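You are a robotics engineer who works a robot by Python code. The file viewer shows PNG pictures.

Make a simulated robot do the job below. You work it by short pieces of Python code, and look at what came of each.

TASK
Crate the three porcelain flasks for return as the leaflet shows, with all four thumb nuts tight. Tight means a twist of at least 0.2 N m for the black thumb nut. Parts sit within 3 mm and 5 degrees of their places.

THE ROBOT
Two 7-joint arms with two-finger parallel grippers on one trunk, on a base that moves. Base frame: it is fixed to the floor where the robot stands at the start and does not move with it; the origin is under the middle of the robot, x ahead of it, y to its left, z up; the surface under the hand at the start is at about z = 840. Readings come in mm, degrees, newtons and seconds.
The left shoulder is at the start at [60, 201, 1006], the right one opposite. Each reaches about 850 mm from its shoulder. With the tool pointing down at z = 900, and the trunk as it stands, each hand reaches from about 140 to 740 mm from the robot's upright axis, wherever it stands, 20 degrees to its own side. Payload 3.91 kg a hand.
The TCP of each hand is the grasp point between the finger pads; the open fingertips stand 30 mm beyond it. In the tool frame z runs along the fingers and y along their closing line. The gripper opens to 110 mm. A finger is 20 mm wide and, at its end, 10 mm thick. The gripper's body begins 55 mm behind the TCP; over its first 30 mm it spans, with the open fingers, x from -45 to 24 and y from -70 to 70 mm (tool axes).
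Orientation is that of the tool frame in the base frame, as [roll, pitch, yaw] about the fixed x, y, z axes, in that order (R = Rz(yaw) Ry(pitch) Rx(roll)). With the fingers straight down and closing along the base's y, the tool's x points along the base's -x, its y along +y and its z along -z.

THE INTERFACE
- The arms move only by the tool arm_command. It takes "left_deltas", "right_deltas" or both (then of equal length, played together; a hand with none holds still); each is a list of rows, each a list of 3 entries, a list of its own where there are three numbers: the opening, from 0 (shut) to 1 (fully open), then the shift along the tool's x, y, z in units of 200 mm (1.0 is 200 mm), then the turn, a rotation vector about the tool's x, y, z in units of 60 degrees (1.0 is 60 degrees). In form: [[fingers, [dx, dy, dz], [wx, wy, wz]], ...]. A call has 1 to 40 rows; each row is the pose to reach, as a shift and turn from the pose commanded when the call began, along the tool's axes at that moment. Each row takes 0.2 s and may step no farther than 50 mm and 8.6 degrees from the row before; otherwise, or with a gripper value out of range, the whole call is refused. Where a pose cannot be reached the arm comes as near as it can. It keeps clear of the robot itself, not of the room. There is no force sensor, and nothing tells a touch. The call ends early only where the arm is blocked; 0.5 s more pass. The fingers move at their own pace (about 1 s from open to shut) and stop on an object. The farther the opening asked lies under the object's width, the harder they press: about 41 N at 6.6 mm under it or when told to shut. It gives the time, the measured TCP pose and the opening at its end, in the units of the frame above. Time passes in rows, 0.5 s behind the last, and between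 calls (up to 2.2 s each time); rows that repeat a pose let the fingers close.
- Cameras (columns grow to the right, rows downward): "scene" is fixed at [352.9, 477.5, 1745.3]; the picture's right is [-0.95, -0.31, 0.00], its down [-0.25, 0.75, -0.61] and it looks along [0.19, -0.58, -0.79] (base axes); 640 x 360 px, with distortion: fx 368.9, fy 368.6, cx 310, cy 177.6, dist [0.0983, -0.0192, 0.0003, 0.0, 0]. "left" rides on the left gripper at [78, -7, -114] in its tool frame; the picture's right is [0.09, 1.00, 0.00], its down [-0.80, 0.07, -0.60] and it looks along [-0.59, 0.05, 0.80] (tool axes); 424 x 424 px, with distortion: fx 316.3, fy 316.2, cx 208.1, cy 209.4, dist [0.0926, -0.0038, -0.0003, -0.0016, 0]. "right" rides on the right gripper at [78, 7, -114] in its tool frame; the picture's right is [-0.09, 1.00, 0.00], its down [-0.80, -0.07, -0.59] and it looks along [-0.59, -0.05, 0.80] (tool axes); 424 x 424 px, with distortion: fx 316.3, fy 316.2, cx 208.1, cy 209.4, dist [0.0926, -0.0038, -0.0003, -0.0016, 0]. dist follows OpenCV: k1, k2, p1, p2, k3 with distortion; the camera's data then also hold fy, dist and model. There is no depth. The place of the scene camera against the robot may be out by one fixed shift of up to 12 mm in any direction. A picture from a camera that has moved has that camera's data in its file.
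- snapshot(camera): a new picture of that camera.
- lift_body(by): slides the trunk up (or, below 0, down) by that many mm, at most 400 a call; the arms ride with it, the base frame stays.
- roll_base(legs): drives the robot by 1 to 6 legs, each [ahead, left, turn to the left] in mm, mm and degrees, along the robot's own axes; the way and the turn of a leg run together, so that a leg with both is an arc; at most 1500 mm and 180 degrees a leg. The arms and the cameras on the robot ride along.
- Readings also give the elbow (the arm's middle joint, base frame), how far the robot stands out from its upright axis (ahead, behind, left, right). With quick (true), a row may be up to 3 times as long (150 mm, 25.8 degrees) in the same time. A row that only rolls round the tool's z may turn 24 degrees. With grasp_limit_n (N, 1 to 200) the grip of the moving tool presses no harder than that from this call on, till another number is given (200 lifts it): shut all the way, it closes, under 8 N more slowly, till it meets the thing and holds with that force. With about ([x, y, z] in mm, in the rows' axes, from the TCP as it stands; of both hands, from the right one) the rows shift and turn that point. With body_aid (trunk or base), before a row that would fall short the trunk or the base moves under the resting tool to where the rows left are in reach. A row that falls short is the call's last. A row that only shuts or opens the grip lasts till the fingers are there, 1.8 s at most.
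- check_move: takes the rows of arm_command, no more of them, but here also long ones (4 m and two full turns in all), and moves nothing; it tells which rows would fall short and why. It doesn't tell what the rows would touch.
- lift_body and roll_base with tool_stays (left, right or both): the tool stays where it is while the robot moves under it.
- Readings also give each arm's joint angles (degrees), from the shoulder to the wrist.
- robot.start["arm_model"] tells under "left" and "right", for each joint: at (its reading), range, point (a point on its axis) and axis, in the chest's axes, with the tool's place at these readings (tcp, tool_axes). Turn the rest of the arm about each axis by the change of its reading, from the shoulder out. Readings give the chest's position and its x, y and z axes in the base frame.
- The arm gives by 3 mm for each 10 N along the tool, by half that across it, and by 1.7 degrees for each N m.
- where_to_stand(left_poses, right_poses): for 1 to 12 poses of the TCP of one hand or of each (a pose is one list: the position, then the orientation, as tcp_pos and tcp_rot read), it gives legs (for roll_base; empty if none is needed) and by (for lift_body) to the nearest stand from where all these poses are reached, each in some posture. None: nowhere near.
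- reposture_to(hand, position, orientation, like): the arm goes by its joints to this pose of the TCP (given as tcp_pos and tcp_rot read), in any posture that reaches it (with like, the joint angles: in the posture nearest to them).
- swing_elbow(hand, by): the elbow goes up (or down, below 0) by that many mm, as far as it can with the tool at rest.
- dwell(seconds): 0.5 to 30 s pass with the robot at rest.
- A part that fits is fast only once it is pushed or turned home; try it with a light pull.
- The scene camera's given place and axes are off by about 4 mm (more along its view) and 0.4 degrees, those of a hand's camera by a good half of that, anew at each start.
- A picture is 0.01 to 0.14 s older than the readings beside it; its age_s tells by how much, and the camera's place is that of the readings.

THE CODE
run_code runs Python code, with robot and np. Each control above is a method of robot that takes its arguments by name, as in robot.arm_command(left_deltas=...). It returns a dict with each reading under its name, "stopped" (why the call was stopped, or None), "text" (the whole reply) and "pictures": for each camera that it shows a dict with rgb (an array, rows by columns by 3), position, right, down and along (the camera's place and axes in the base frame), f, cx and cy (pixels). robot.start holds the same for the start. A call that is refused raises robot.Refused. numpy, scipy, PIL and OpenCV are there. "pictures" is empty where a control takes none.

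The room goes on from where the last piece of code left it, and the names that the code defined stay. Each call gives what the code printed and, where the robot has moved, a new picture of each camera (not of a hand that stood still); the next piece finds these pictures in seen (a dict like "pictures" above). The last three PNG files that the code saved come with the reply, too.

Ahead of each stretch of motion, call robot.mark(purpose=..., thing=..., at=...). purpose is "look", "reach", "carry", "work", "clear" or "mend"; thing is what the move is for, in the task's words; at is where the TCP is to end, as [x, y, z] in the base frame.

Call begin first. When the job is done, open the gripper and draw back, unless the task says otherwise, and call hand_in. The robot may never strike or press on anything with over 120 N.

Request:
begin()

```text
The code runs in /workdir/runs/start0.
t: 0.0
left_tcp_pos: [376.3, 12.9, 1140.1]
left_tcp_rot: [180.0, -0.1, -179.9]
left_gripper_width: 110.1
left_joint angles: [-42.9, 21.5, -0.1, 79.6, -14.6, 92.7, 43.8]
left_elbow: [150.8, 230.4, 1329.9]
right_tcp_pos: [356.4, -269.1, 1106.2]
right_tcp_rot: [-180.0, 0.2, 179.9]
right_gripper_width: 109.9
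right_joint angles: [10.5, -2.4, 18.0, 97.3, -19.2, 87.6, 8.8]
right_elbow: [46.5, -313.3, 1321.7]
trunk travel left (down, up): [-450.0, 140.0]
robot x, y, heading: [0.0, -0.8, 0.1]
stands out: [430.0, 287.0, 304.0, 381.0]
chest position: [1.8, -0.6, 1005.8]
chest axes: [[1.0, 0.0, -0.0012], [0.0, 1.0, 0.0006], [0.0012, -0.0006, 1.0]]
at 0 s; pictures: scene, right, left
```

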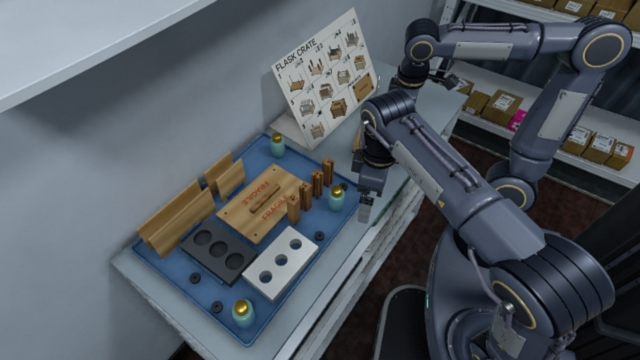

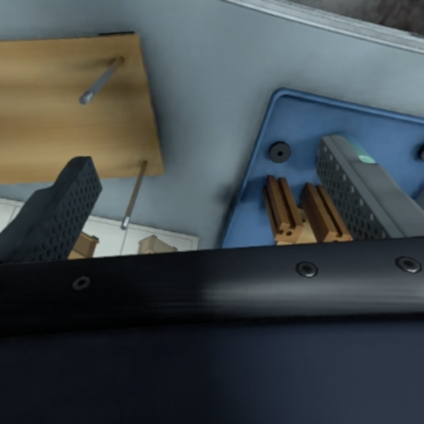

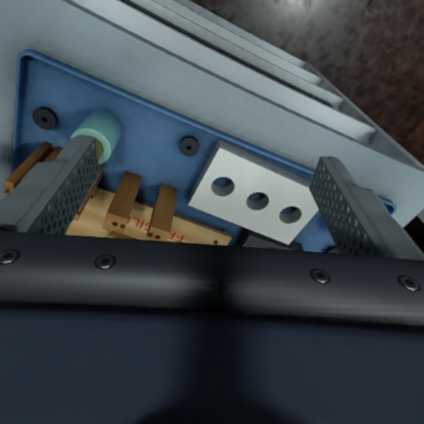

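```python
import cv2, json
from PIL import Image
print(robot.start.keys())
for k,v in robot.start['pictures'].items():
    print(k,{a:(b if a!='rgb' else b.shape) for a,b in v.items()})
print(robot.start['arm_model'])
def save(img,name,box=None,s=3):
    im=Image.fromarray(img)
    if box: im=im.crop(box)
    im=im.resize((int(im.width*s),int(im.height*s)),Image.LANCZOS); im.save(name)
sc=robot.start['pictures']['scene']['rgb']
save(sc,'a.png',(260,0,400,160),7)
save(sc,'b.png',(110,110,390,360),5)
save(sc,'c.png',None,2.5)
```

```text
dict_keys(['stopped', 'text', 't', 'left_tcp_pos', 'left_tcp_rot', 'left_gripper_width', 'left_joint angles', 'left_elbow', 'right_tcp_pos', 'right_tcp_rot', 'right_gripper_width', 'right_joint angles', 'right_elbow', 'trunk travel left (down, up)', 'robot x, y, heading', 'stands out', 'chest position', 'chest axes', 'pictures', 'arm_model'])
scene {'position': array([ 352.9,  477.5, 1745.3]), 'right': array([-0.9497, -0.3131,  0.    ]), 'down': array([-0.2482,  0.7527, -0.6098]), 'along': array([ 0.191 , -0.5791, -0.7925]), 'f': 368.9, 'cx': 310.0, 'cy': 177.6, 'fy': 368.6, 'dist': array([ 0.0983, -0.0192,  0.0003,  0.    ,  0.    ]), 'model': 'radial', 'age_s': 0.019, 'rgb': (360, 640, 3)}
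right {'position': array([ 276.5, -261.4, 1220.9]), 'right': array([ 0.0887,  0.996 , -0.0022]), 'down': array([ 0.8007, -0.0699,  0.5949]), 'along': array([ 0.5924, -0.0546, -0.8038]), 'f': 316.3, 'cx': 208.1, 'cy': 209.4, 'fy': 316.2, 'dist': array([ 0.0926, -0.0038, -0.0003, -0.0016,  0.    ]), 'model': 'radial', 'age_s': 0.019, 'rgb': (424, 424, 3)}
left {'position': array([ 301.2,    8.8, 1254.8]), 'right': array([-8.820e-02,  9.961e-01,  6.000e-04]), 'down': array([0.8011, 0.0706, 0.5943]), 'along': array([ 0.592 ,  0.0529, -0.8043]), 'f': 316.3, 'cx': 208.1, 'cy': 209.4, 'fy': 316.2, 'dist': array([ 0.0926, -0.0038, -0.0003, -0.0016,  0.    ]), 'model': 'radial', 'age_s': 0.039, 'rgb': (424, 424, 3)}
{'left': {'at': [-42.87, 21.52, -0.11, 79.59, -14.56, 92.71, 43.84], 'range': [[-129.0, 129.0], [-84.0, 118.0], [-147.0, 147.0], [2.0, 152.0], [-164.0, 164.0], [-115.0, 115.0], [-172.0, 172.0]], 'point': [[59.0, 146.7, -151.0], [58.8, 202.0, 0.2], [85.9, 210.6, 97.5], [149.3, 230.7, 324.6], [221.2, 161.7, 329.4], [374.0, 14.9, 339.8], [374.1, 14.8, 269.8]], 'axis': [[-0.0011, 0.3434, 0.9392], [0.6807, 0.6883, -0.2509], [-0.2677, -0.0851, -0.9598], [0.6794, 0.6897, -0.2506], [-0.7204, 0.6919, -0.0487], [0.6927, 0.7212, 0.0006], [-0.0014, 0.0006, 1.0]], 'slides': [False, False, False, False, False, False, False], 'tcp': [374.3, 14.8, 134.8], 'tool_axes': [[-1.0, 0.0, -0.0014], [0.0, 1.0, -0.0006], [0.0014, -0.0006, -1.0]]}, 'right': {'at': [10.51, -2.41, 17.98, 97.34, -19.22, 87.65, 8.78], 'range': [[-129.0, 129.0], [-84.0, 118.0], [-147.0, 147.0], [2.0, 152.0], [-164.0, 164.0], [-115.0, 115.0], [-172.0, 172.0]], 'point': [[59.0, -145.7, -150.8], [58.8, -200.8, 0.4], [54.5, -234.8, 95.9], [44.4, -314.0, 318.6], [143.0, -299.0, 314.8], [352.6, -267.1, 306.9], [352.9, -267.2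, 236.9]], 'axis': [[0.0011, 0.3424, -0.9396], [0.182, 0.9238, 0.3368], [-0.0425, -0.3348, 0.9413], [-0.1301, 0.936, 0.3271], [0.9879, 0.1504, -0.0375], [-0.1506, 0.9886, -0.002], [0.0038, -0.0014, -1.0]], 'slides': [False, False, False, False, False, False, False], 'tcp': [353.4, -267.4, 101.9], 'tool_axes': [[-1.0, 0.002, -0.0038], [0.002, 1.0, -0.0014], [0.0038, -0.0014, -1.0]]}}
at 0 s; pictures: a.png, b.png, c.png
```

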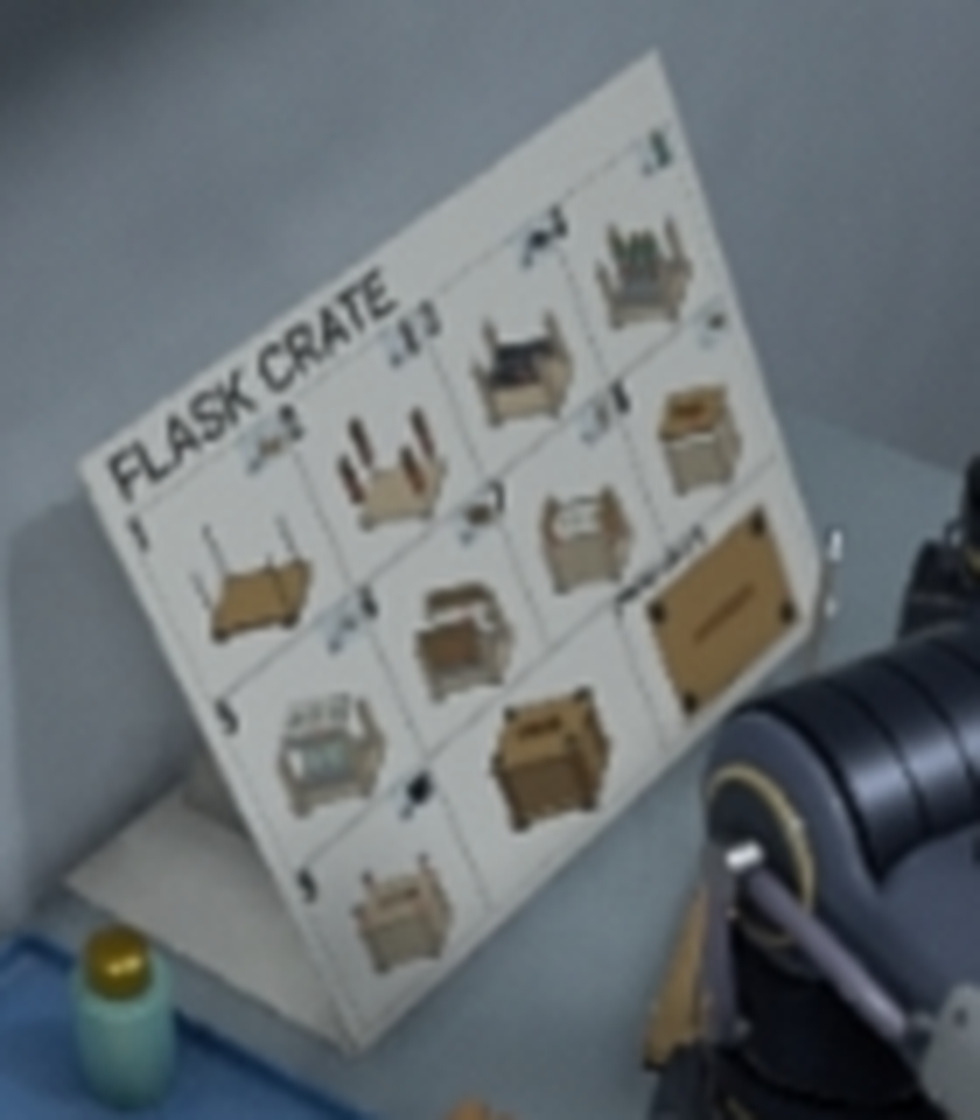

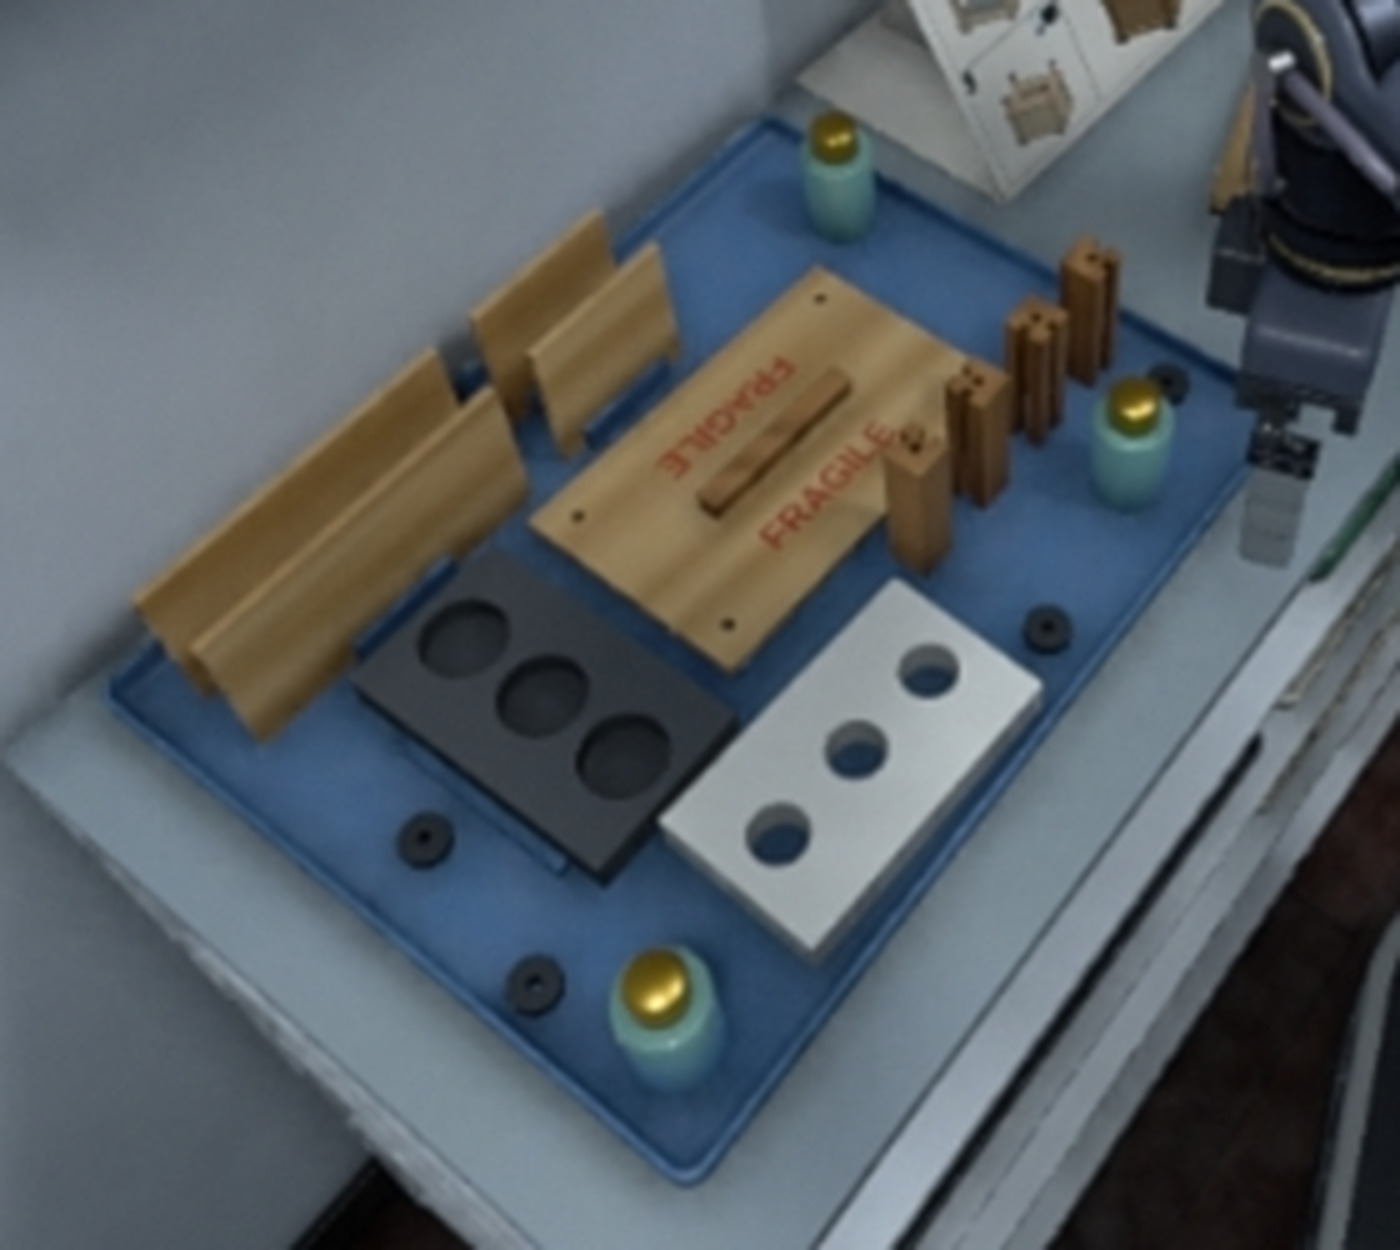

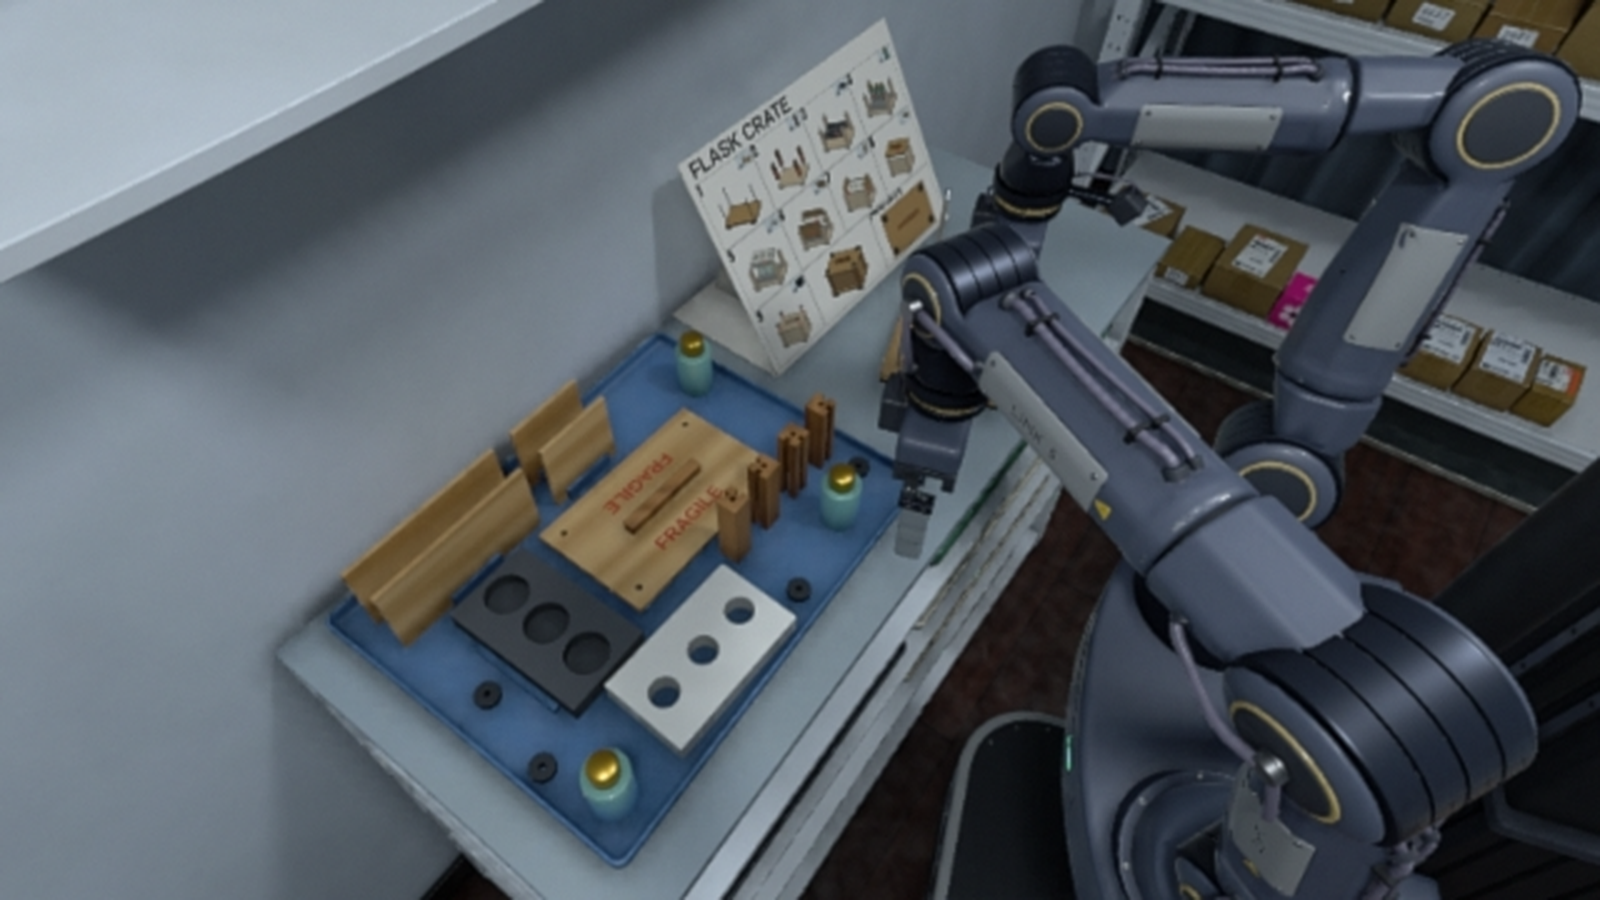

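```python
from scipy.spatial.transform import Rotation as Rot
def K(c): return np.array([[c['f'],0,c['cx']],[0,c.get('fy',c['f']),c['cy']],[0,0,1.]])
def Rc(c):
    M=np.array([c['right'],c['down'],c['along']],float)
    u,s,vt=np.linalg.svd(M); return u@vt
def proj(c,P):
    P=np.atleast_2d(np.array(P,float)); q=(P-c['position'])@Rc(c).T
    x=q[:,0]/q[:,2]; y=q[:,1]/q[:,2]; k1,k2,p1,p2,k3=c['dist']
    r2=x*x+y*y; d=1+k1*r2+k2*r2*r2+k3*r2**3
    xd=x*d+2*p1*x*y+p2*(r2+2*x*x); yd=y*d+p1*(r2+2*y*y)+2*p2*x*y
    return np.stack([c['f']*xd+c['cx'],c['fy']*yd+c['cy']],1)
def ray(c,uv):
    uv=np.array(uv,float).reshape(-1,1,2)
    n=cv2.undistortPointsIter(uv,K(c),np.array(c['dist'],float),None,None,(3,50,1e-9)).reshape(-1,2)
    d=np.c_[n,np.ones(len(n))]@Rc(c); return d/np.linalg.norm(d,axis=1,keepdims=True)
def onz(c,uv,z):
    d=ray(c,uv); t=(z-c['position'][2])/d[:,2]; return c['position']+d*t[:,None]
def tri(obs):
    A=np.zeros((3,3));b=np.zeros(3)
    for c,uv in obs:
        d=ray(c,uv)[0]; M=np.eye(3)-np.outer(d,d); A+=M; b+=M@c['position']
    p=np.linalg.solve(A,b)
    return p,[np.round(proj(c,p)[0]-np.array(uv),1) for c,uv in obs]
def avg(cam,n=8):
    ps=[robot.snapshot(camera=cam)['pictures'][cam] for i in range(n)]
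    c=dict(ps[-1]); c['rgb']=np.mean([p['rgb'].astype(float) for p in ps],0).round().astype(np.uint8); return c
np.set_printoptions(precision=2,suppress=True,linewidth=160)
S0=avg('scene',16); R0=avg('right',6); L0=avg('left',6)
src=np.float32([[260+78/7,462/7],[260+657/7,48/7],[260+832/7,610/7],[260+355/7,1055/7]])-0.5
dst=np.float32([[0,0],[1400,0],[1400,1100],[0,1100]])
H=cv2.getPerspectiveTransform(src,dst)
w=cv2.warpPerspective(S0['rgb'],H,(1400,1100),flags=cv2.INTER_LANCZOS4)
w2=cv2.addWeighted(w,2.0,cv2.GaussianBlur(w,(0,0),10),-1.0,0)
Image.fromarray(w2).save('a.png')
save(R0['rgb'],'b.png',(0,0,424,280),3.5)
save(L0['rgb'],'c.png',(0,0,424,280),3.5)
```

```text
at 0 s; pictures: a.png, b.png, c.png
```

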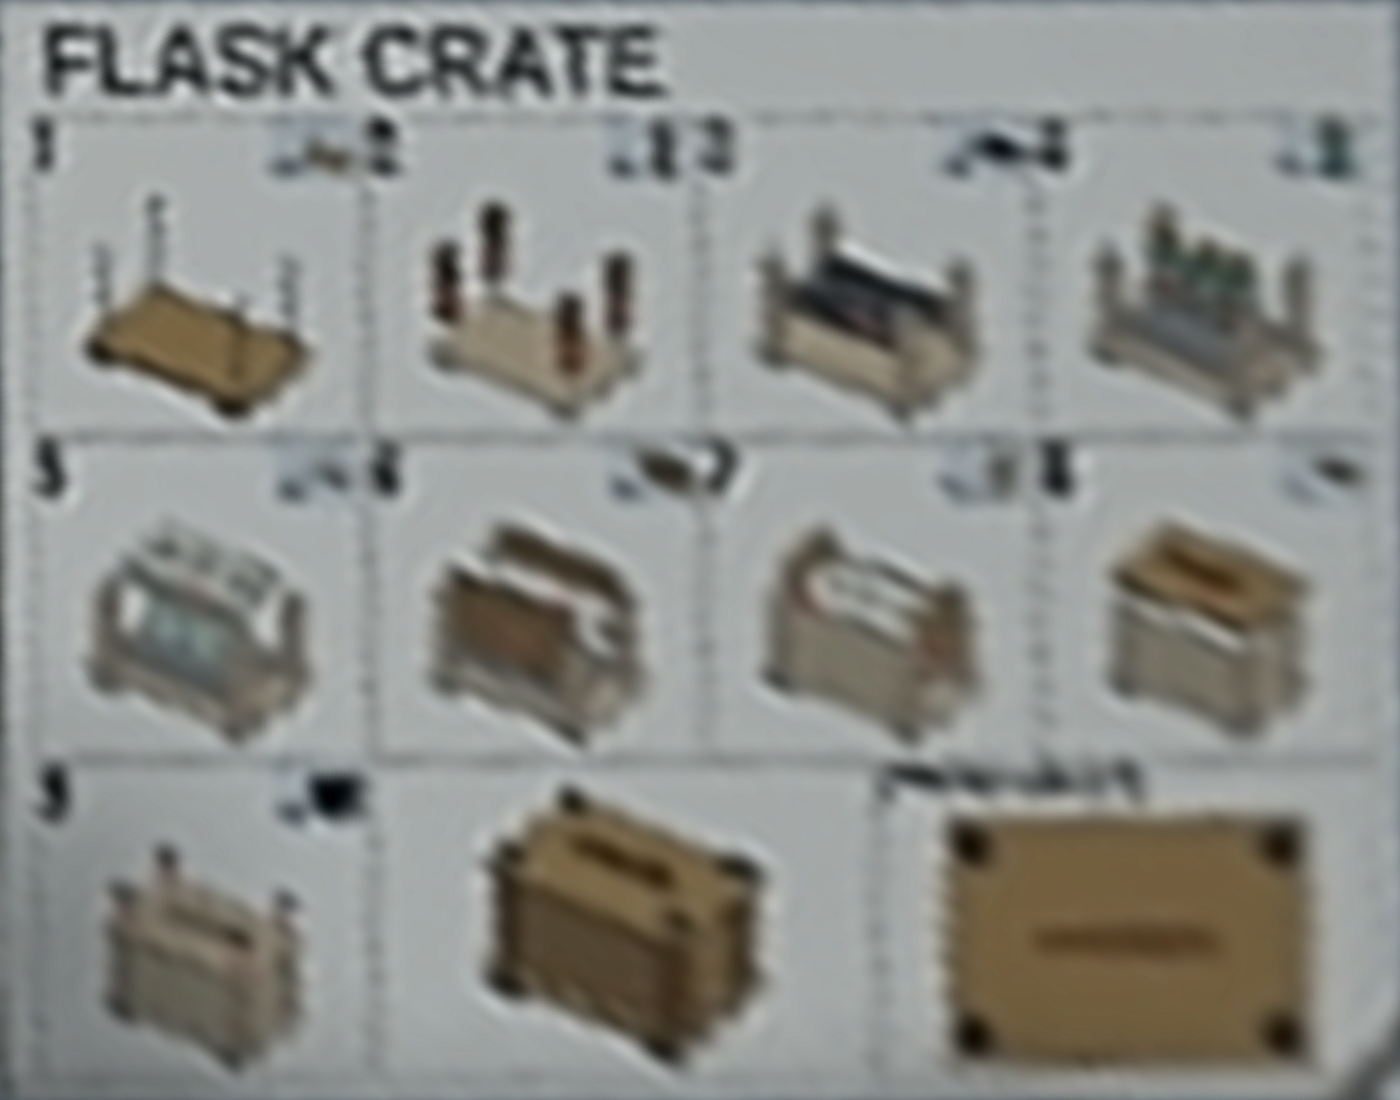

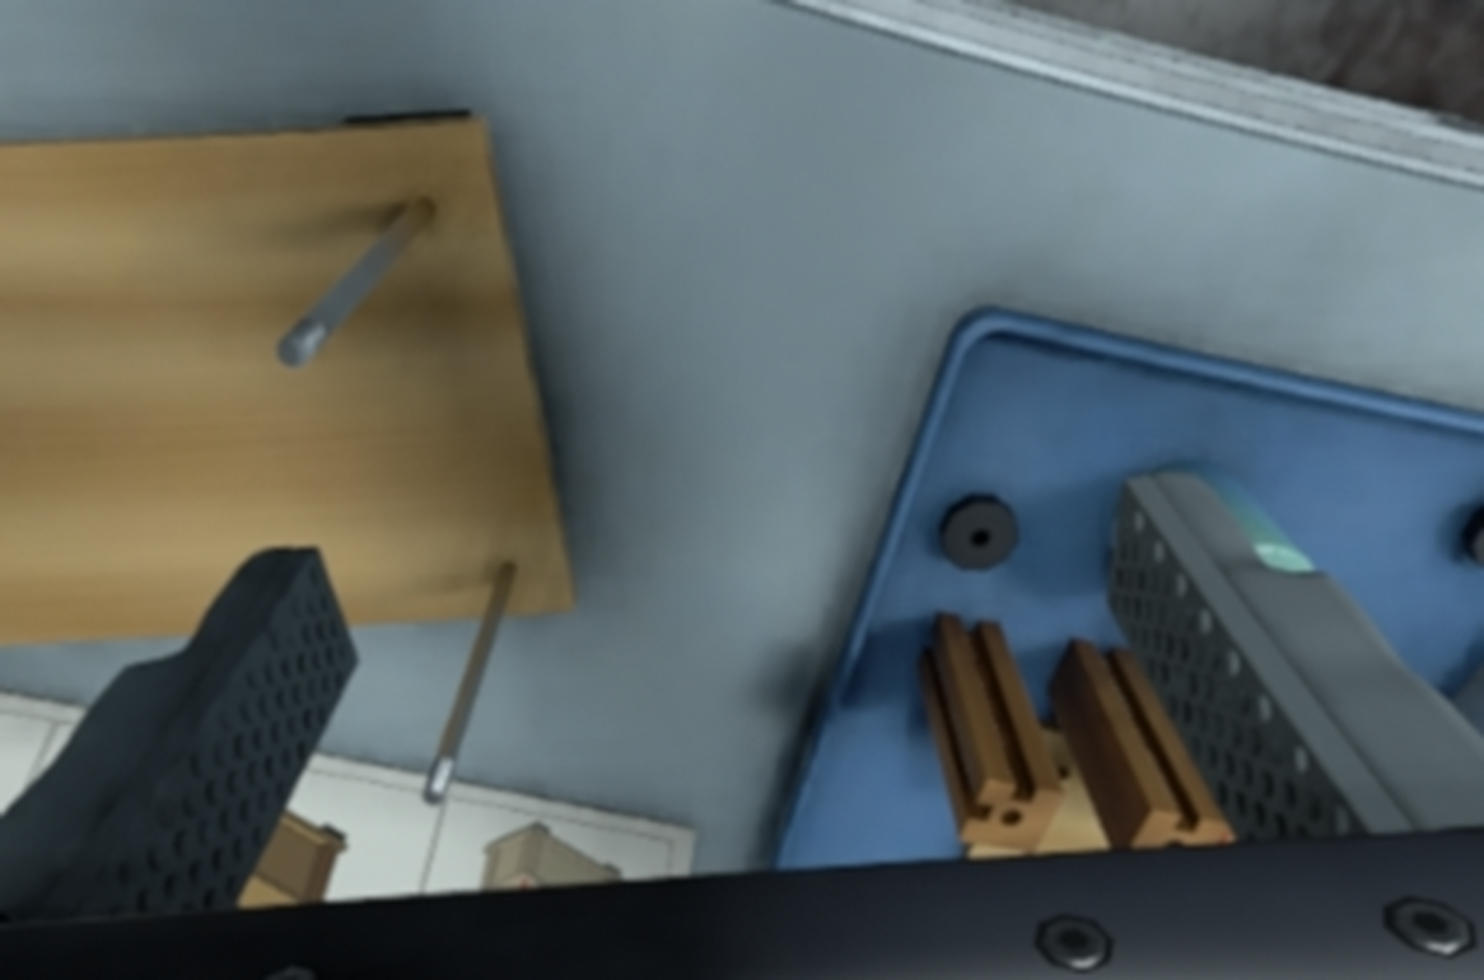

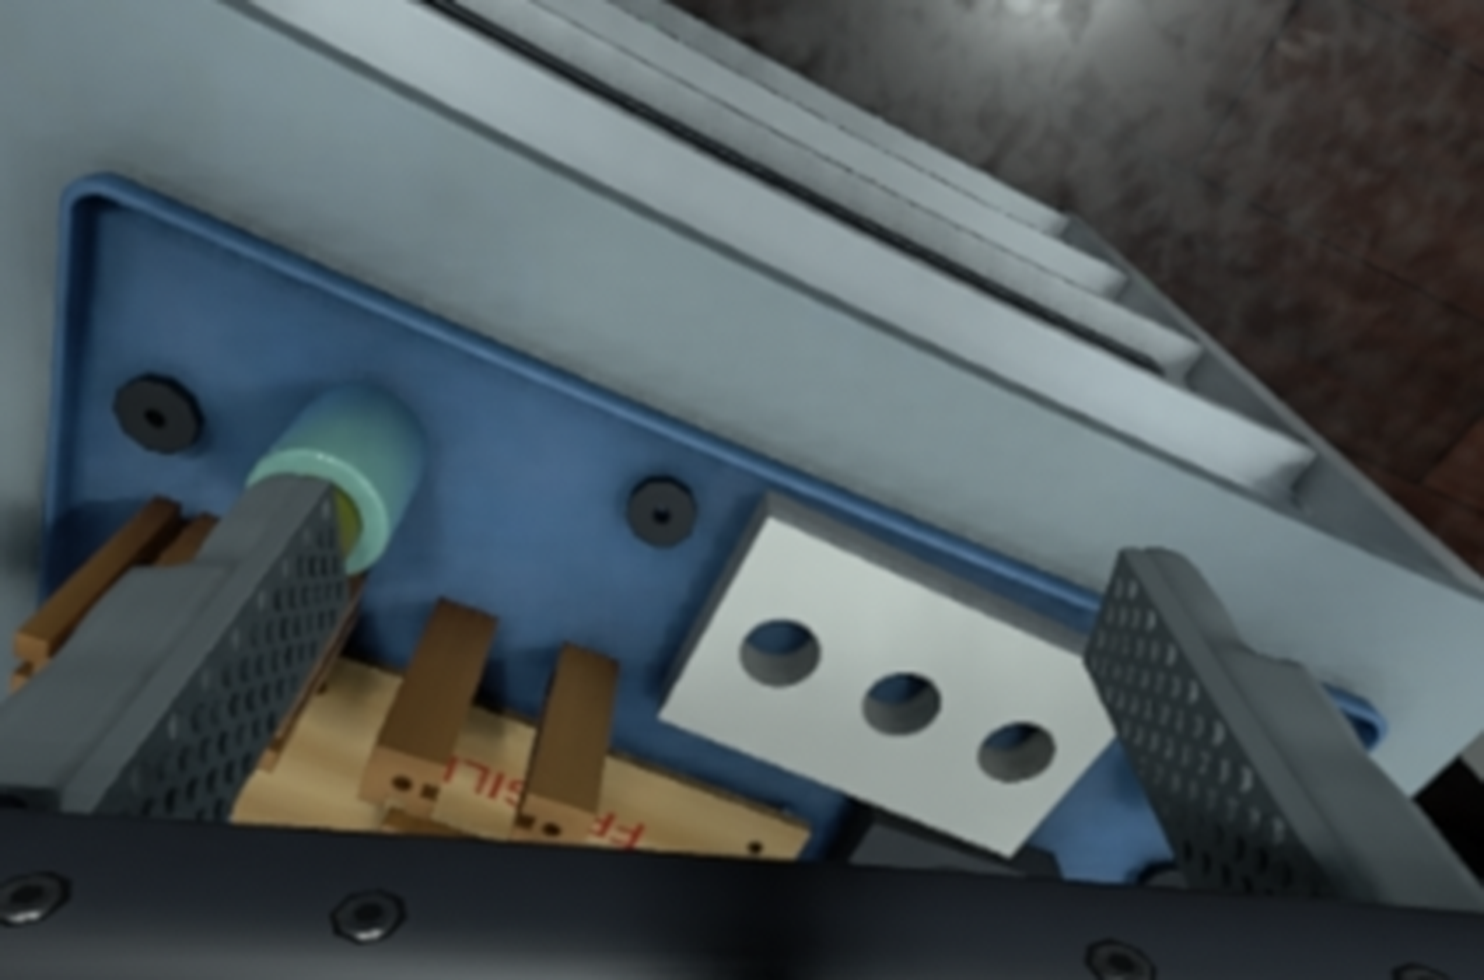

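```python
def ortho(c,z,xr,yr,s=2.0,grid=50,name=None):
    # picture: up = +x, left = +y
    W=int((yr[1]-yr[0])*s);Hh=int((xr[1]-xr[0])*s)
    jj,ii=np.meshgrid(np.arange(W),np.arange(Hh))
    P=np.stack([xr[1]-(ii+.5)/s,yr[1]-(jj+.5)/s,np.full(ii.shape,z,float)],-1).reshape(-1,3)
    uv=proj(c,P).reshape(Hh,W,2).astype(np.float32)
    im=cv2.remap(c['rgb'],uv[...,0],uv[...,1],cv2.INTER_CUBIC)
    if grid:
        ov=im.copy()
        for x in np.arange(np.ceil(xr[0]/grid)*grid,xr[1],grid):
            i=int((xr[1]-x)*s); cv2.line(ov,(0,i),(W,i),(255,255,0),1); cv2.putText(im,str(int(x)),(2,i-2),0,0.45,(255,255,0),1);cv2.putText(ov,str(int(x)),(2,i-2),0,0.45,(255,255,0),1)
        for y in np.arange(np.ceil(yr[0]/grid)*grid,yr[1],grid):
            j=int((yr[1]-y)*s); cv2.line(ov,(j,0),(j,Hh),(255,255,0),1); cv2.putText(im,str(int(y)),(j+2,12),0,0.45,(255,255,0),1);cv2.putText(ov,str(int(y)),(j+2,12),0,0.45,(255,255,0),1)
        im=cv2.addWeighted(im,.7,ov,.3,0)
    if name: Image.fromarray(im).save(name)
    return im
def B(u,v): return (110+u/5-.5,110+v/5-.5)
def Hn(u,v): return (u/3.5-.5,v/3.5-.5)
print('nut1',tri([(R0,Hn(980,537)),(L0,Hn(154,417))]), tri([(S0,B(1167,383)),(R0,Hn(980,537)),(L0,Hn(154,417))]))
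print('nut2',tri([(S0,B(1047,627)),(L0,Hn(661,515))]))
print('post1 top',tri([(S0,B(1092,259)),(R0,Hn(1011,817))]))
print('post3 top',tri([(S0,B(977,377)),(L0,Hn(402,783))]))
print('post4 top',tri([(S0,B(914,441)),(L0,Hn(551,829))]))
print('lid hole',tri([(S0,B(728,624)),(L0,Hn(755,847))]))
for a,b in [((929,671),(781,653)),((856,748),(902,704)),((778,833),(1017,752)),((893,577),(660,716)),((1042,686),(770,517)),((660,822),(1012,857))]:
    print('white',tri([(S0,B(*a)),(L0,Hn(*b))]))
ortho(S0,845,(200,900),(-600,400),1.5,name='a.png')
ortho(R0,860,(250,600),(-550,-50),2.5,name='b.png');
```

```text
nut1 (array([ 472.23, -187.1 ,  847.61]), [array([-0.2,  1.9]), array([ 0.2, -2. ])]) (array([ 470.25, -185.56,  845.39]), [array([-1.2, -1.7]), array([ 0.8, -0.3]), array([ 1.8, -4. ])])
nut2 (array([487.45,   1.47, 853.58]), [array([-1.1, -1.6]), array([ 2.1, -3.2])])
post1 top (array([ 521.31, -188.5 ,  938.19]), [array([-0.9, -1.5]), array([ 1.7, -3.9])])
post3 top (array([552.09, -79.96, 950.72]), [array([-0.3, -1.5]), array([ 2.8, -2.3])])
post4 top (array([569.96, -29.68, 950.27]), [array([-0.4, -1.3]), array([ 2., -2.])])
lid hole (array([650.72,  55.71, 860.58]), [array([-0.8, -2. ]), array([ 2.3, -2.6])])
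white (array([536.32,  53.82, 869.39]), [array([-1.1, -1.7]), array([ 2.2, -3. ])])
white (array([556.68, 107.04, 870.43]), [array([-1.1, -1.6]), array([ 2. , -2.7])])
white (array([577.17, 160.88, 870.52]), [array([-1.1, -1.7]), array([ 2. , -2.7])])
white (array([573.41,   6.23, 868.79]), [array([-0.7, -1.6]), array([ 2. , -2.4])])
white (array([477.95,  42.7 , 866.96]), [array([-1.3, -1.6]), array([ 2.2, -3.5])])
white (array([635.04, 173.04, 872.27]), [array([-1.2, -2.2]), array([ 2.4, -3. ])])
at 0 s; pictures: a.png, b.png
```

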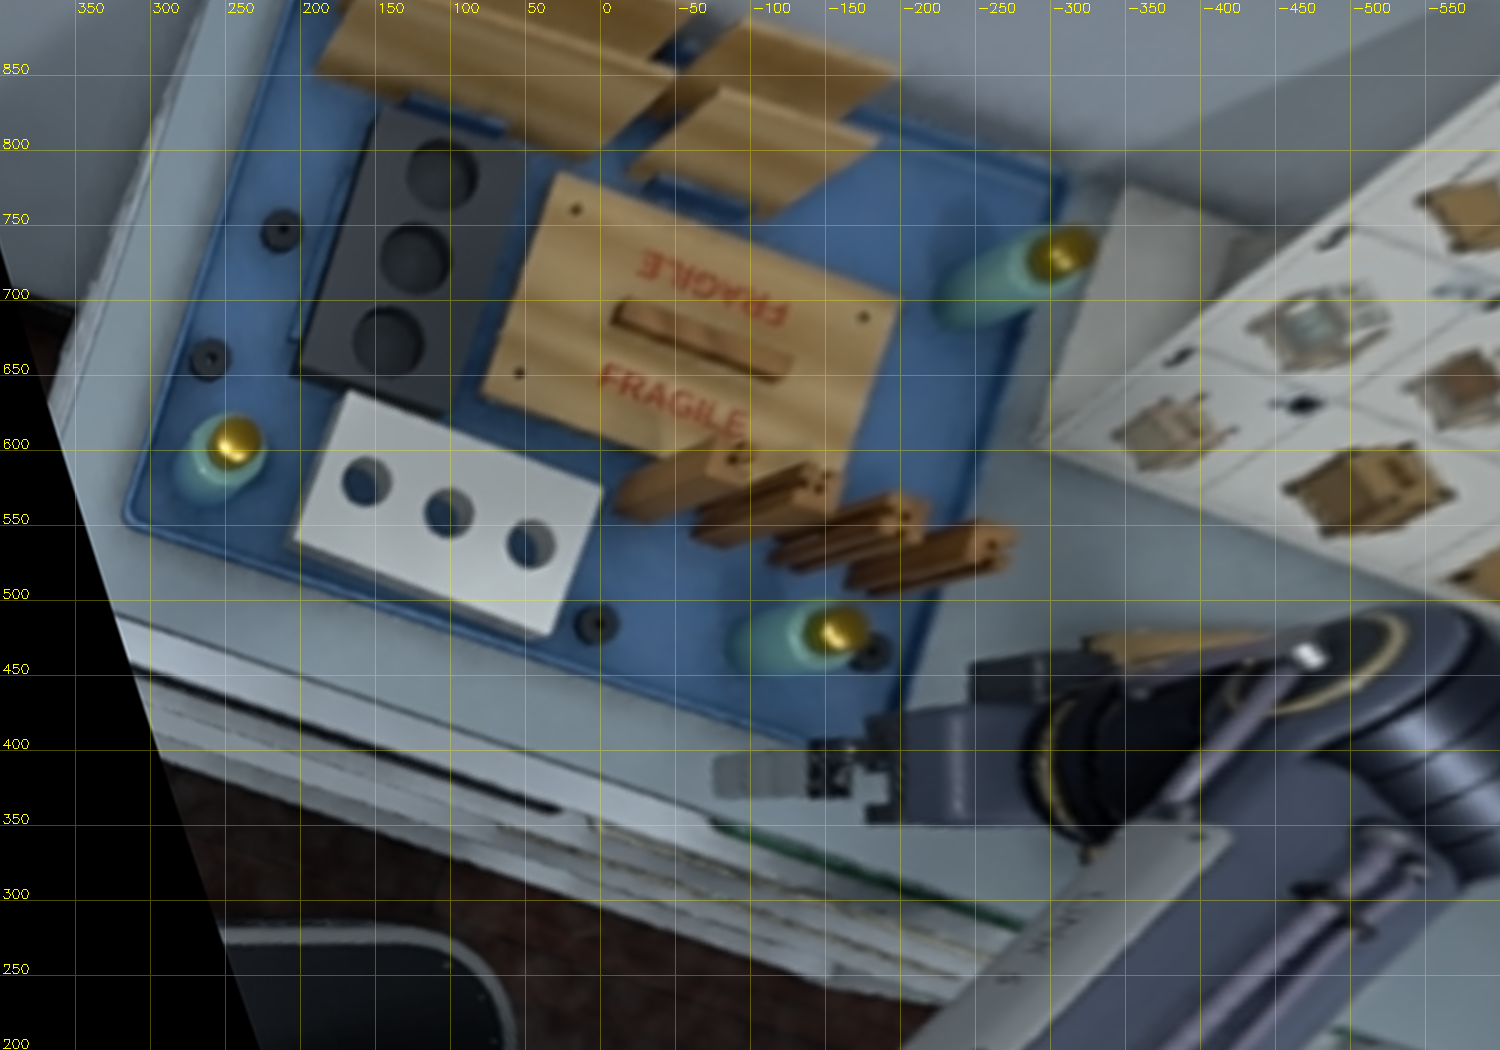

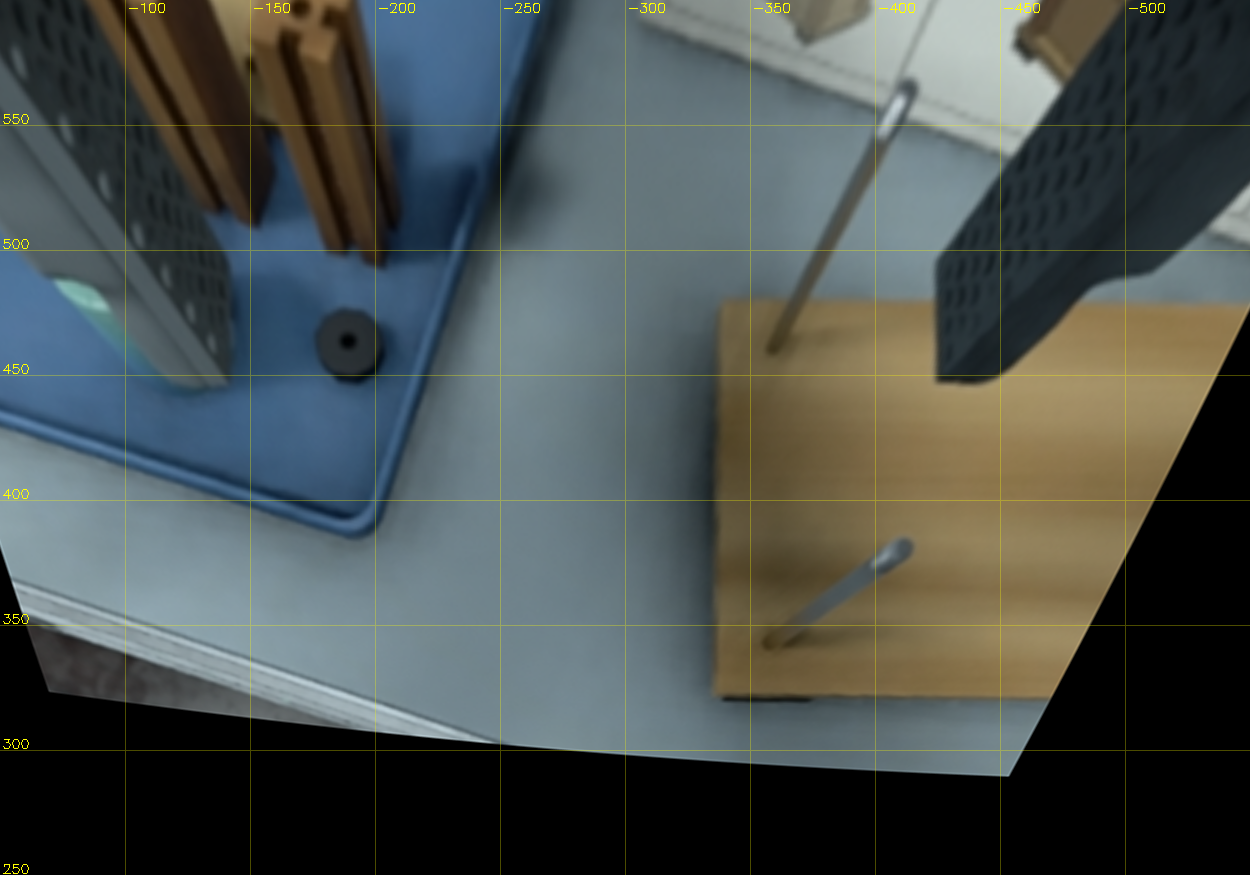

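```python
th=np.radians(-17.5); U=np.array([np.cos(th),np.sin(th),0]); V=np.array([-np.sin(th),np.cos(th),0])
def uvz(P): P=np.atleast_2d(P); return np.c_[P@U,P@V,P[:,2]]
def C(u,v): return (u/2.5-.5,v/2.5-.5)
for z in (1300,1400,1500,1600): print('shelf top edge',z,uvz(onz(S0,[C(0,250),C(500,0)],z)).ravel(), 'low',uvz(onz(S0,[C(0,280),C(545,0)],z)).ravel())
print('table back-left corner',uvz(onz(S0,[C(277,655)],838)),'back right',uvz(onz(S0,[C(945,152)],838)),'front right',uvz(onz(S0,[C(1172,240)],838)))
print('front edge',uvz(onz(S0,[C(680,900),C(1000,470)],838)))
print('front edge R',uvz(onz(R0,[Hn(775,0),Hn(1484,190)],838)))
print('front edge L',uvz(onz(L0,[Hn(215,0),Hn(1484,590)],838)))
for z in (0,100,200,300): print('base',z,onz(S0,[C(930,900),C(950,780),C(975,725),C(1020,712),C(1060,714)],z)[:,:2].ravel())
print('floor line of cabinet',uvz(onz(S0,[C(800,890),C(1040,540)],0)))
print('leaflet bottom-left',onz(S0,[C(778,376)],840))
print(robot.start['text'])
import inspect
print([m for m in dir(robot) if not m.startswith('_')])
save(S0['rgb'],'a.png',(280,150,480,360),5)
```

```text
shelf top edge 1300 [ 920.61  455.97 1300.    906.38    9.54 1300.  ] low [ 891.97  471.8  1300.    874.01  -15.82 1300.  ]
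shelf top edge 1400 [ 757.21  479.67 1400.    746.17  133.5  1400.  ] low [ 735.    491.95 1400.    721.07  113.83 1400.  ]
shelf top edge 1500 [ 593.81  503.37 1500.    585.97  257.45 1500.  ] low [ 578.03  512.09 1500.    568.13  243.48 1500.  ]
shelf top edge 1600 [ 430.4   527.08 1600.    425.76  381.41 1600.  ] low [ 421.06  532.24 1600.    415.2   373.13 1600.  ]
table back-left corner [[858.88 516.72 838.  ]] back right [[ 729.28 -650.59  838.  ]] front right [[ 352.86 -650.31  838.  ]]
front edge [[ 373.12  457.09  838.  ]
 [ 359.16 -132.47  838.  ]]
front edge R [[ 365.24 -148.84  838.  ]
 [ 369.46   72.96  838.  ]]
front edge L [[373.13 -32.57 838.  ]
 [381.12 476.53 838.  ]]
base 0 [ 219.36   47.62  225.2  -158.09  200.06 -274.52  123.08 -327.79   50.53 -348.77]
base 100 [ 227.01   72.25  232.52 -121.67  208.82 -231.44  136.24 -281.65   67.85 -301.43]
base 200 [ 234.66   96.88  239.84  -85.25  217.57 -188.35  149.41 -235.51   85.18 -254.09]
base 300 [ 242.31  121.51  247.15  -48.84  226.33 -145.26  162.58 -189.37  102.5  -206.75]
floor line of cabinet [[ 382.    229.29    0.  ]
 [ 354.36 -653.45    0.  ]]
leaflet bottom-left [[ 604.83 -293.86  840.  ]]
t: 0.0
left_tcp_pos: [376.3, 12.9, 1140.1]
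left_tcp_rot: [180.0, -0.1, -179.9]
left_gripper_width: 110.1
left_joint angles: [-42.9, 21.5, -0.1, 79.6, -14.6, 92.7, 43.8]
left_elbow: [150.8, 230.4, 1329.9]
right_tcp_pos: [356.4, -269.1, 1106.2]
right_tcp_rot: [-180.0, 0.2, 179.9]
right_gripper_width: 109.9
right_joint angles: [10.5, -2.4, 18.0, 97.3, -19.2, 87.6, 8.8]
right_elbow: [46.5, -313.3, 1321.7]
trunk travel left (down, up): [-450.0, 140.0]
robot x, y, heading: [0.0, -0.8, 0.1]
stands out: [430.0, 287.0, 304.0, 381.0]
chest position: [1.8, -0.6, 1005.8]
chest axes: [[1.0, 0.0, -0.0012], [0.0, 1.0, 0.0006], [0.0012, -0.0006, 1.0]]
['Refused', 'start']
at 0 s; pictures: a.png
```

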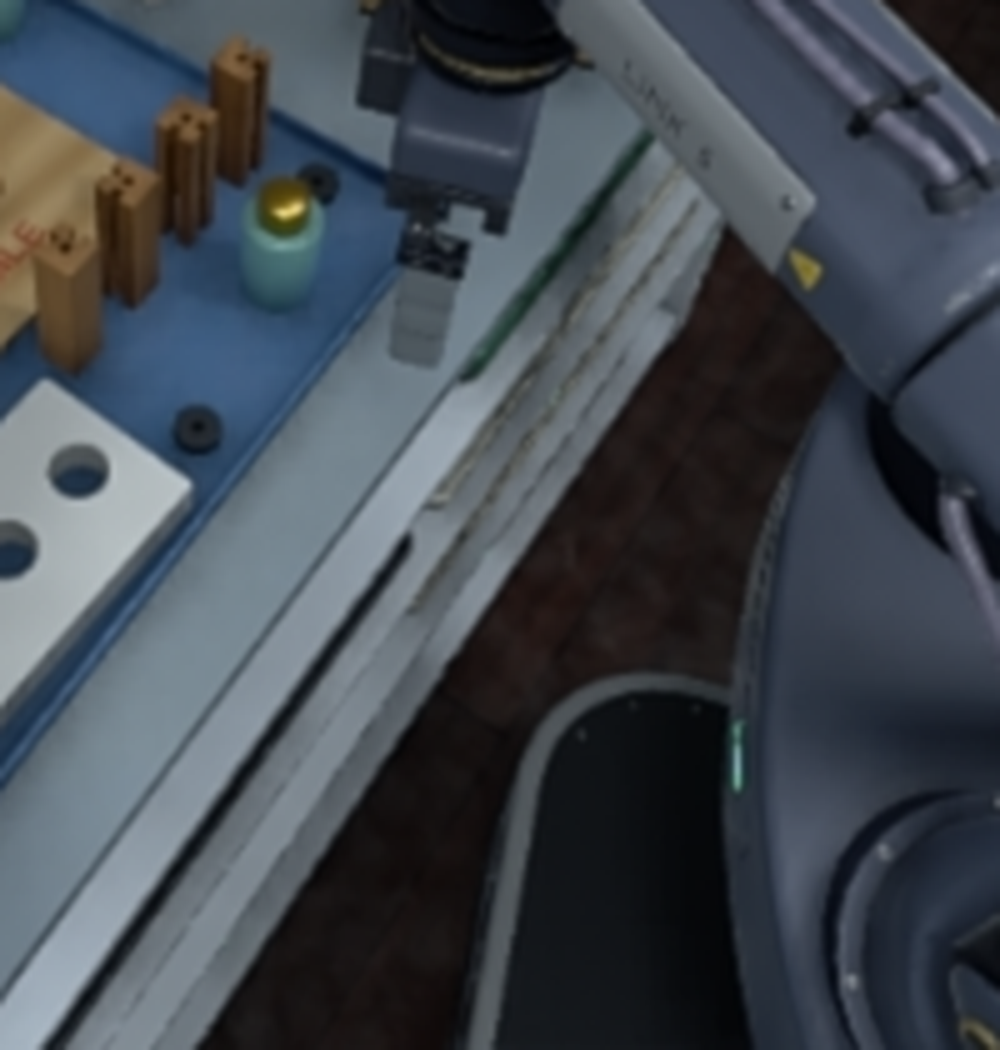

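```python
th=np.radians(-18.7); U=np.array([np.cos(th),np.sin(th),0]); V=np.array([-np.sin(th),np.cos(th),0])
st={'last':robot.start}
def pose(h='right',r=None):
    r=r or st['last']
    return np.array(r[h+'_tcp_pos'],float),Rot.from_euler('xyz',r[h+'_tcp_rot'],degrees=True).as_matrix()
D=np.diag([-1.,1,-1])
def Rz(a): return Rot.from_euler('z',a,degrees=True).as_matrix()
def Rdown(psi,pitch=0,roll=0):
    # psi: where the camera looks; pitch>0: fingers tipped toward that way; roll about the look direction
    return Rz(psi)@Rot.from_euler('y',-pitch,degrees=True).as_matrix()@Rot.from_euler('x',roll,degrees=True).as_matrix()@D
def psi_of(R): return np.degrees(np.arctan2(-R[1,0],-R[0,0]))
def show(r=None,h='right'):
    r=r or st['last']; p,R=pose(h,r)
    print(h,'t',r['t'],'p',p,'psi %.2f'%psi_of(R),'z-axis',np.round(np.degrees(R[:2,2]),2),'w',r[h+'_gripper_width'],'q',r[h+'_joint angles'],'stopped',r['stopped'],'chest',r['chest position'])
for nm,a,b in [('far long',(135,600),(436,350)),('near long',(195,645),(495,390)),('far short',(472,317),(598,210)),('near short',(530,352),(657,243))]:
    for z in (935,945):
        P=onz(S0,[B(*a),B(*b)],z); print(nm,z,P[:,:2].ravel(),'uv',uvz(P)[:,:2].ravel(),'len',np.linalg.norm(P[0]-P[1]))
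AM=robot.start['arm_model']
def fk(q,h='right'):
    m=AM[h]; R=np.eye(3); t=np.zeros(3); pts=[]
    for i in range(7):
        a=np.array(m['axis'][i]);a=a/np.linalg.norm(a); p=np.array(m['point'][i])
        pts.append(R@p+t)
        Ri=Rot.from_rotvec(a*np.radians(q[i]-m['at'][i])).as_matrix()
        t=t+R@(p-Ri@p); R=R@Ri
    return R@np.array(m['tcp'])+t,R@np.array(m['tool_axes']).T,pts
print(fk(AM['right']['at'])[:2])
for h in ('left','right'):
    pts=fk(AM[h]['at'],h)[2]; print(np.linalg.norm(pts[3]-pts[1]),np.linalg.norm(pts[5]-pts[3]))
stand=55*U+205*V; print('stand',stand,'shoulder uv',uvz(stand+np.array([60,-201,0])))
def eul(R): return list(Rot.from_matrix(R).as_euler('xyz',degrees=True))
poses=[[342,-560,1000]+eul(Rdown(-90)),[459,-560,1090]+eul(Rdown(-90)),[662,260,880]+eul(Rdown(0)),[745,213,880]+eul(Rdown(0)),[790,-70,960]+eul(Rdown(-18))]
print(robot.where_to_stand(right_poses=poses)['text'])
print(robot.where_to_stand(right_poses=poses+[[845,90,960]+eul(Rdown(72))])['text'])
```

```text
far long 935 [901.96 171.22 840.52 -11.33] uv [799.45 451.36 799.78 258.76] len 192.60683829503367
far long 945 [895.18 175.   834.51  -5.29] uv [791.82 452.77 792.15 262.54] len 190.22985645750393
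near long 935 [860.58 184.   797.49   3.07] uv [756.16 450.2  754.41 258.6 ] len 191.6104535925695
near long 945 [854.32 187.62 792.01   8.93] uv [749.07 451.62 747.34 262.38] len 189.24576824649313
far short 935 [ 833.13  -38.03  802.25 -132.02] uv [801.34 231.09 802.23 132.16] len 98.93821873231826
far short 945 [ 827.2   -31.66  796.71 -124.5 ] uv [793.69 235.22 794.57 137.51] len 97.71721146670905
near short 935 [ 791.67  -25.95  759.23 -119.65] uv [758.2  229.24 757.51 130.09] len 99.15330708787809
near short 945 [ 786.25  -19.74  754.21 -112.28] uv [751.08 233.39 750.4  135.46] len 97.92964539359356
(array([ 353.4, -267.4,  101.9]), array([[-1.,  0.,  0.],
       [ 0.,  1., -0.],
       [-0., -0., -1.]]))
338.0078401457576 311.9146838480035
338.0426600297661 311.967530361735
stand [117.82 176.54   0.  ] shoulder uv [[176.28  33.85   0.  ]]
legs: [[75.0, 0.0, 0.0], [0.0, 0.0, 60.0]]
by: 100.0
legs: [[75.0, 0.0, 0.0], [0.0, 0.0, 60.0]]
by: 100.0
at 0 s; pictures: scene
```

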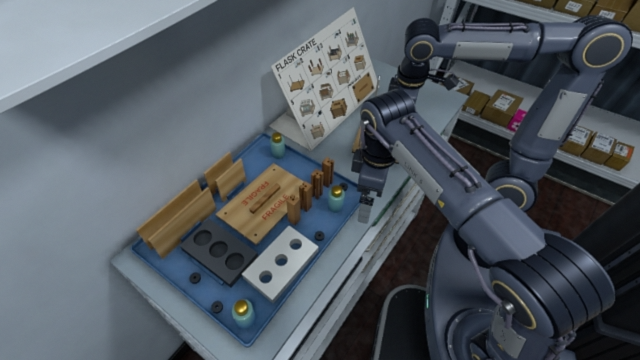

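```python
robot.mark(purpose='reach',thing='corner posts',at=[502,0,1216])
r=robot.lift_body(by=110); st['last']=r; show(); print(r['text'])
R1=avg('right',4); L1=avg('left',4)
stand=30*U+149*V
# an arc: chord = stand, turn 20 -> leg along own axes
a=np.radians(20); k=(a/2)/np.sin(a/2); leg=k*(Rz(-10)@stand); print(stand,leg)
r=robot.roll_base(legs=[[float(leg[0]),float(leg[1]),20]]); st['last']=r; print(r['text'])
R2=avg('right',4); L2=avg('left',4); S2=avg('scene',4)
save(R1['rgb'],'a.png',(0,0,424,280),3.5)
save(R2['rgb'],'b.png',(0,0,424,280),3.5)
save(L2['rgb'],'c.png',(0,0,424,280),3.5)
```

```text
right t 1.9 p [ 355.9 -269.  1214.9] psi -0.10 z-axis [ 0.1 -0. ] w 109.9 q [11.0, -2.4, 18.3, 97.4, -19.2, 87.6, 8.7] stopped None chest [1.3, -1.5, 1115.8]
t: 1.9
left_tcp_pos: [377.5, 13.8, 1248.6]
left_tcp_rot: [179.9, -0.1, -179.9]
left_gripper_width: 110.1
left_joint angles: [-42.9, 21.6, -0.3, 79.6, -14.5, 92.7, 43.8]
left_elbow: [150.8, 225.6, 1440.3]
right_tcp_pos: [355.9, -269.0, 1214.9]
right_tcp_rot: [-180.0, 0.1, 179.9]
right_gripper_width: 109.9
right_joint angles: [11.0, -2.4, 18.3, 97.4, -19.2, 87.6, 8.7]
right_elbow: [45.9, -315.2, 1436.4]
trunk travel left (down, up): [-560.0, 30.0]
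robot x, y, heading: [0.0, -0.8, 0.1]
stands out: [431.0, 287.0, 304.0, 381.0]
chest position: [1.3, -1.5, 1115.8]
chest axes: [[1.0, 0.0, -0.0013], [0.0, 1.0, 0.0006], [0.0013, -0.0006, 1.0]]
[ 76.19 131.52   0.  ] [ 98.37 116.88   0.  ]
t: 3.8
left_tcp_pos: [424.6, 274.1, 1248.8]
left_tcp_rot: [179.9, -0.2, -159.5]
left_gripper_width: 110.1
left_joint angles: [-42.9, 21.6, -0.3, 79.6, -14.5, 92.7, 43.8]
left_elbow: [134.1, 398.2, 1439.3]
right_tcp_pos: [503.5, 2.0, 1215.9]
right_tcp_rot: [-179.9, 0.0, -159.6]
right_gripper_width: 109.9
right_joint angles: [11.0, -2.3, 18.4, 97.3, -19.2, 87.7, 8.7]
right_elbow: [229.5, -150.7, 1434.8]
trunk travel left (down, up): [-560.0, 30.0]
robot x, y, heading: [73.5, 127.8, 20.6]
stands out: [431.0, 287.0, 304.0, 380.0]
chest position: [77.4, 127.3, 1115.5]
chest axes: [[0.9362, 0.3513, -0.0016], [-0.3513, 0.9362, 0.0004], [0.0016, 0.0002, 1.0]]
at 4 s; pictures: scene, right, left, a.png, b.png, c.png
```

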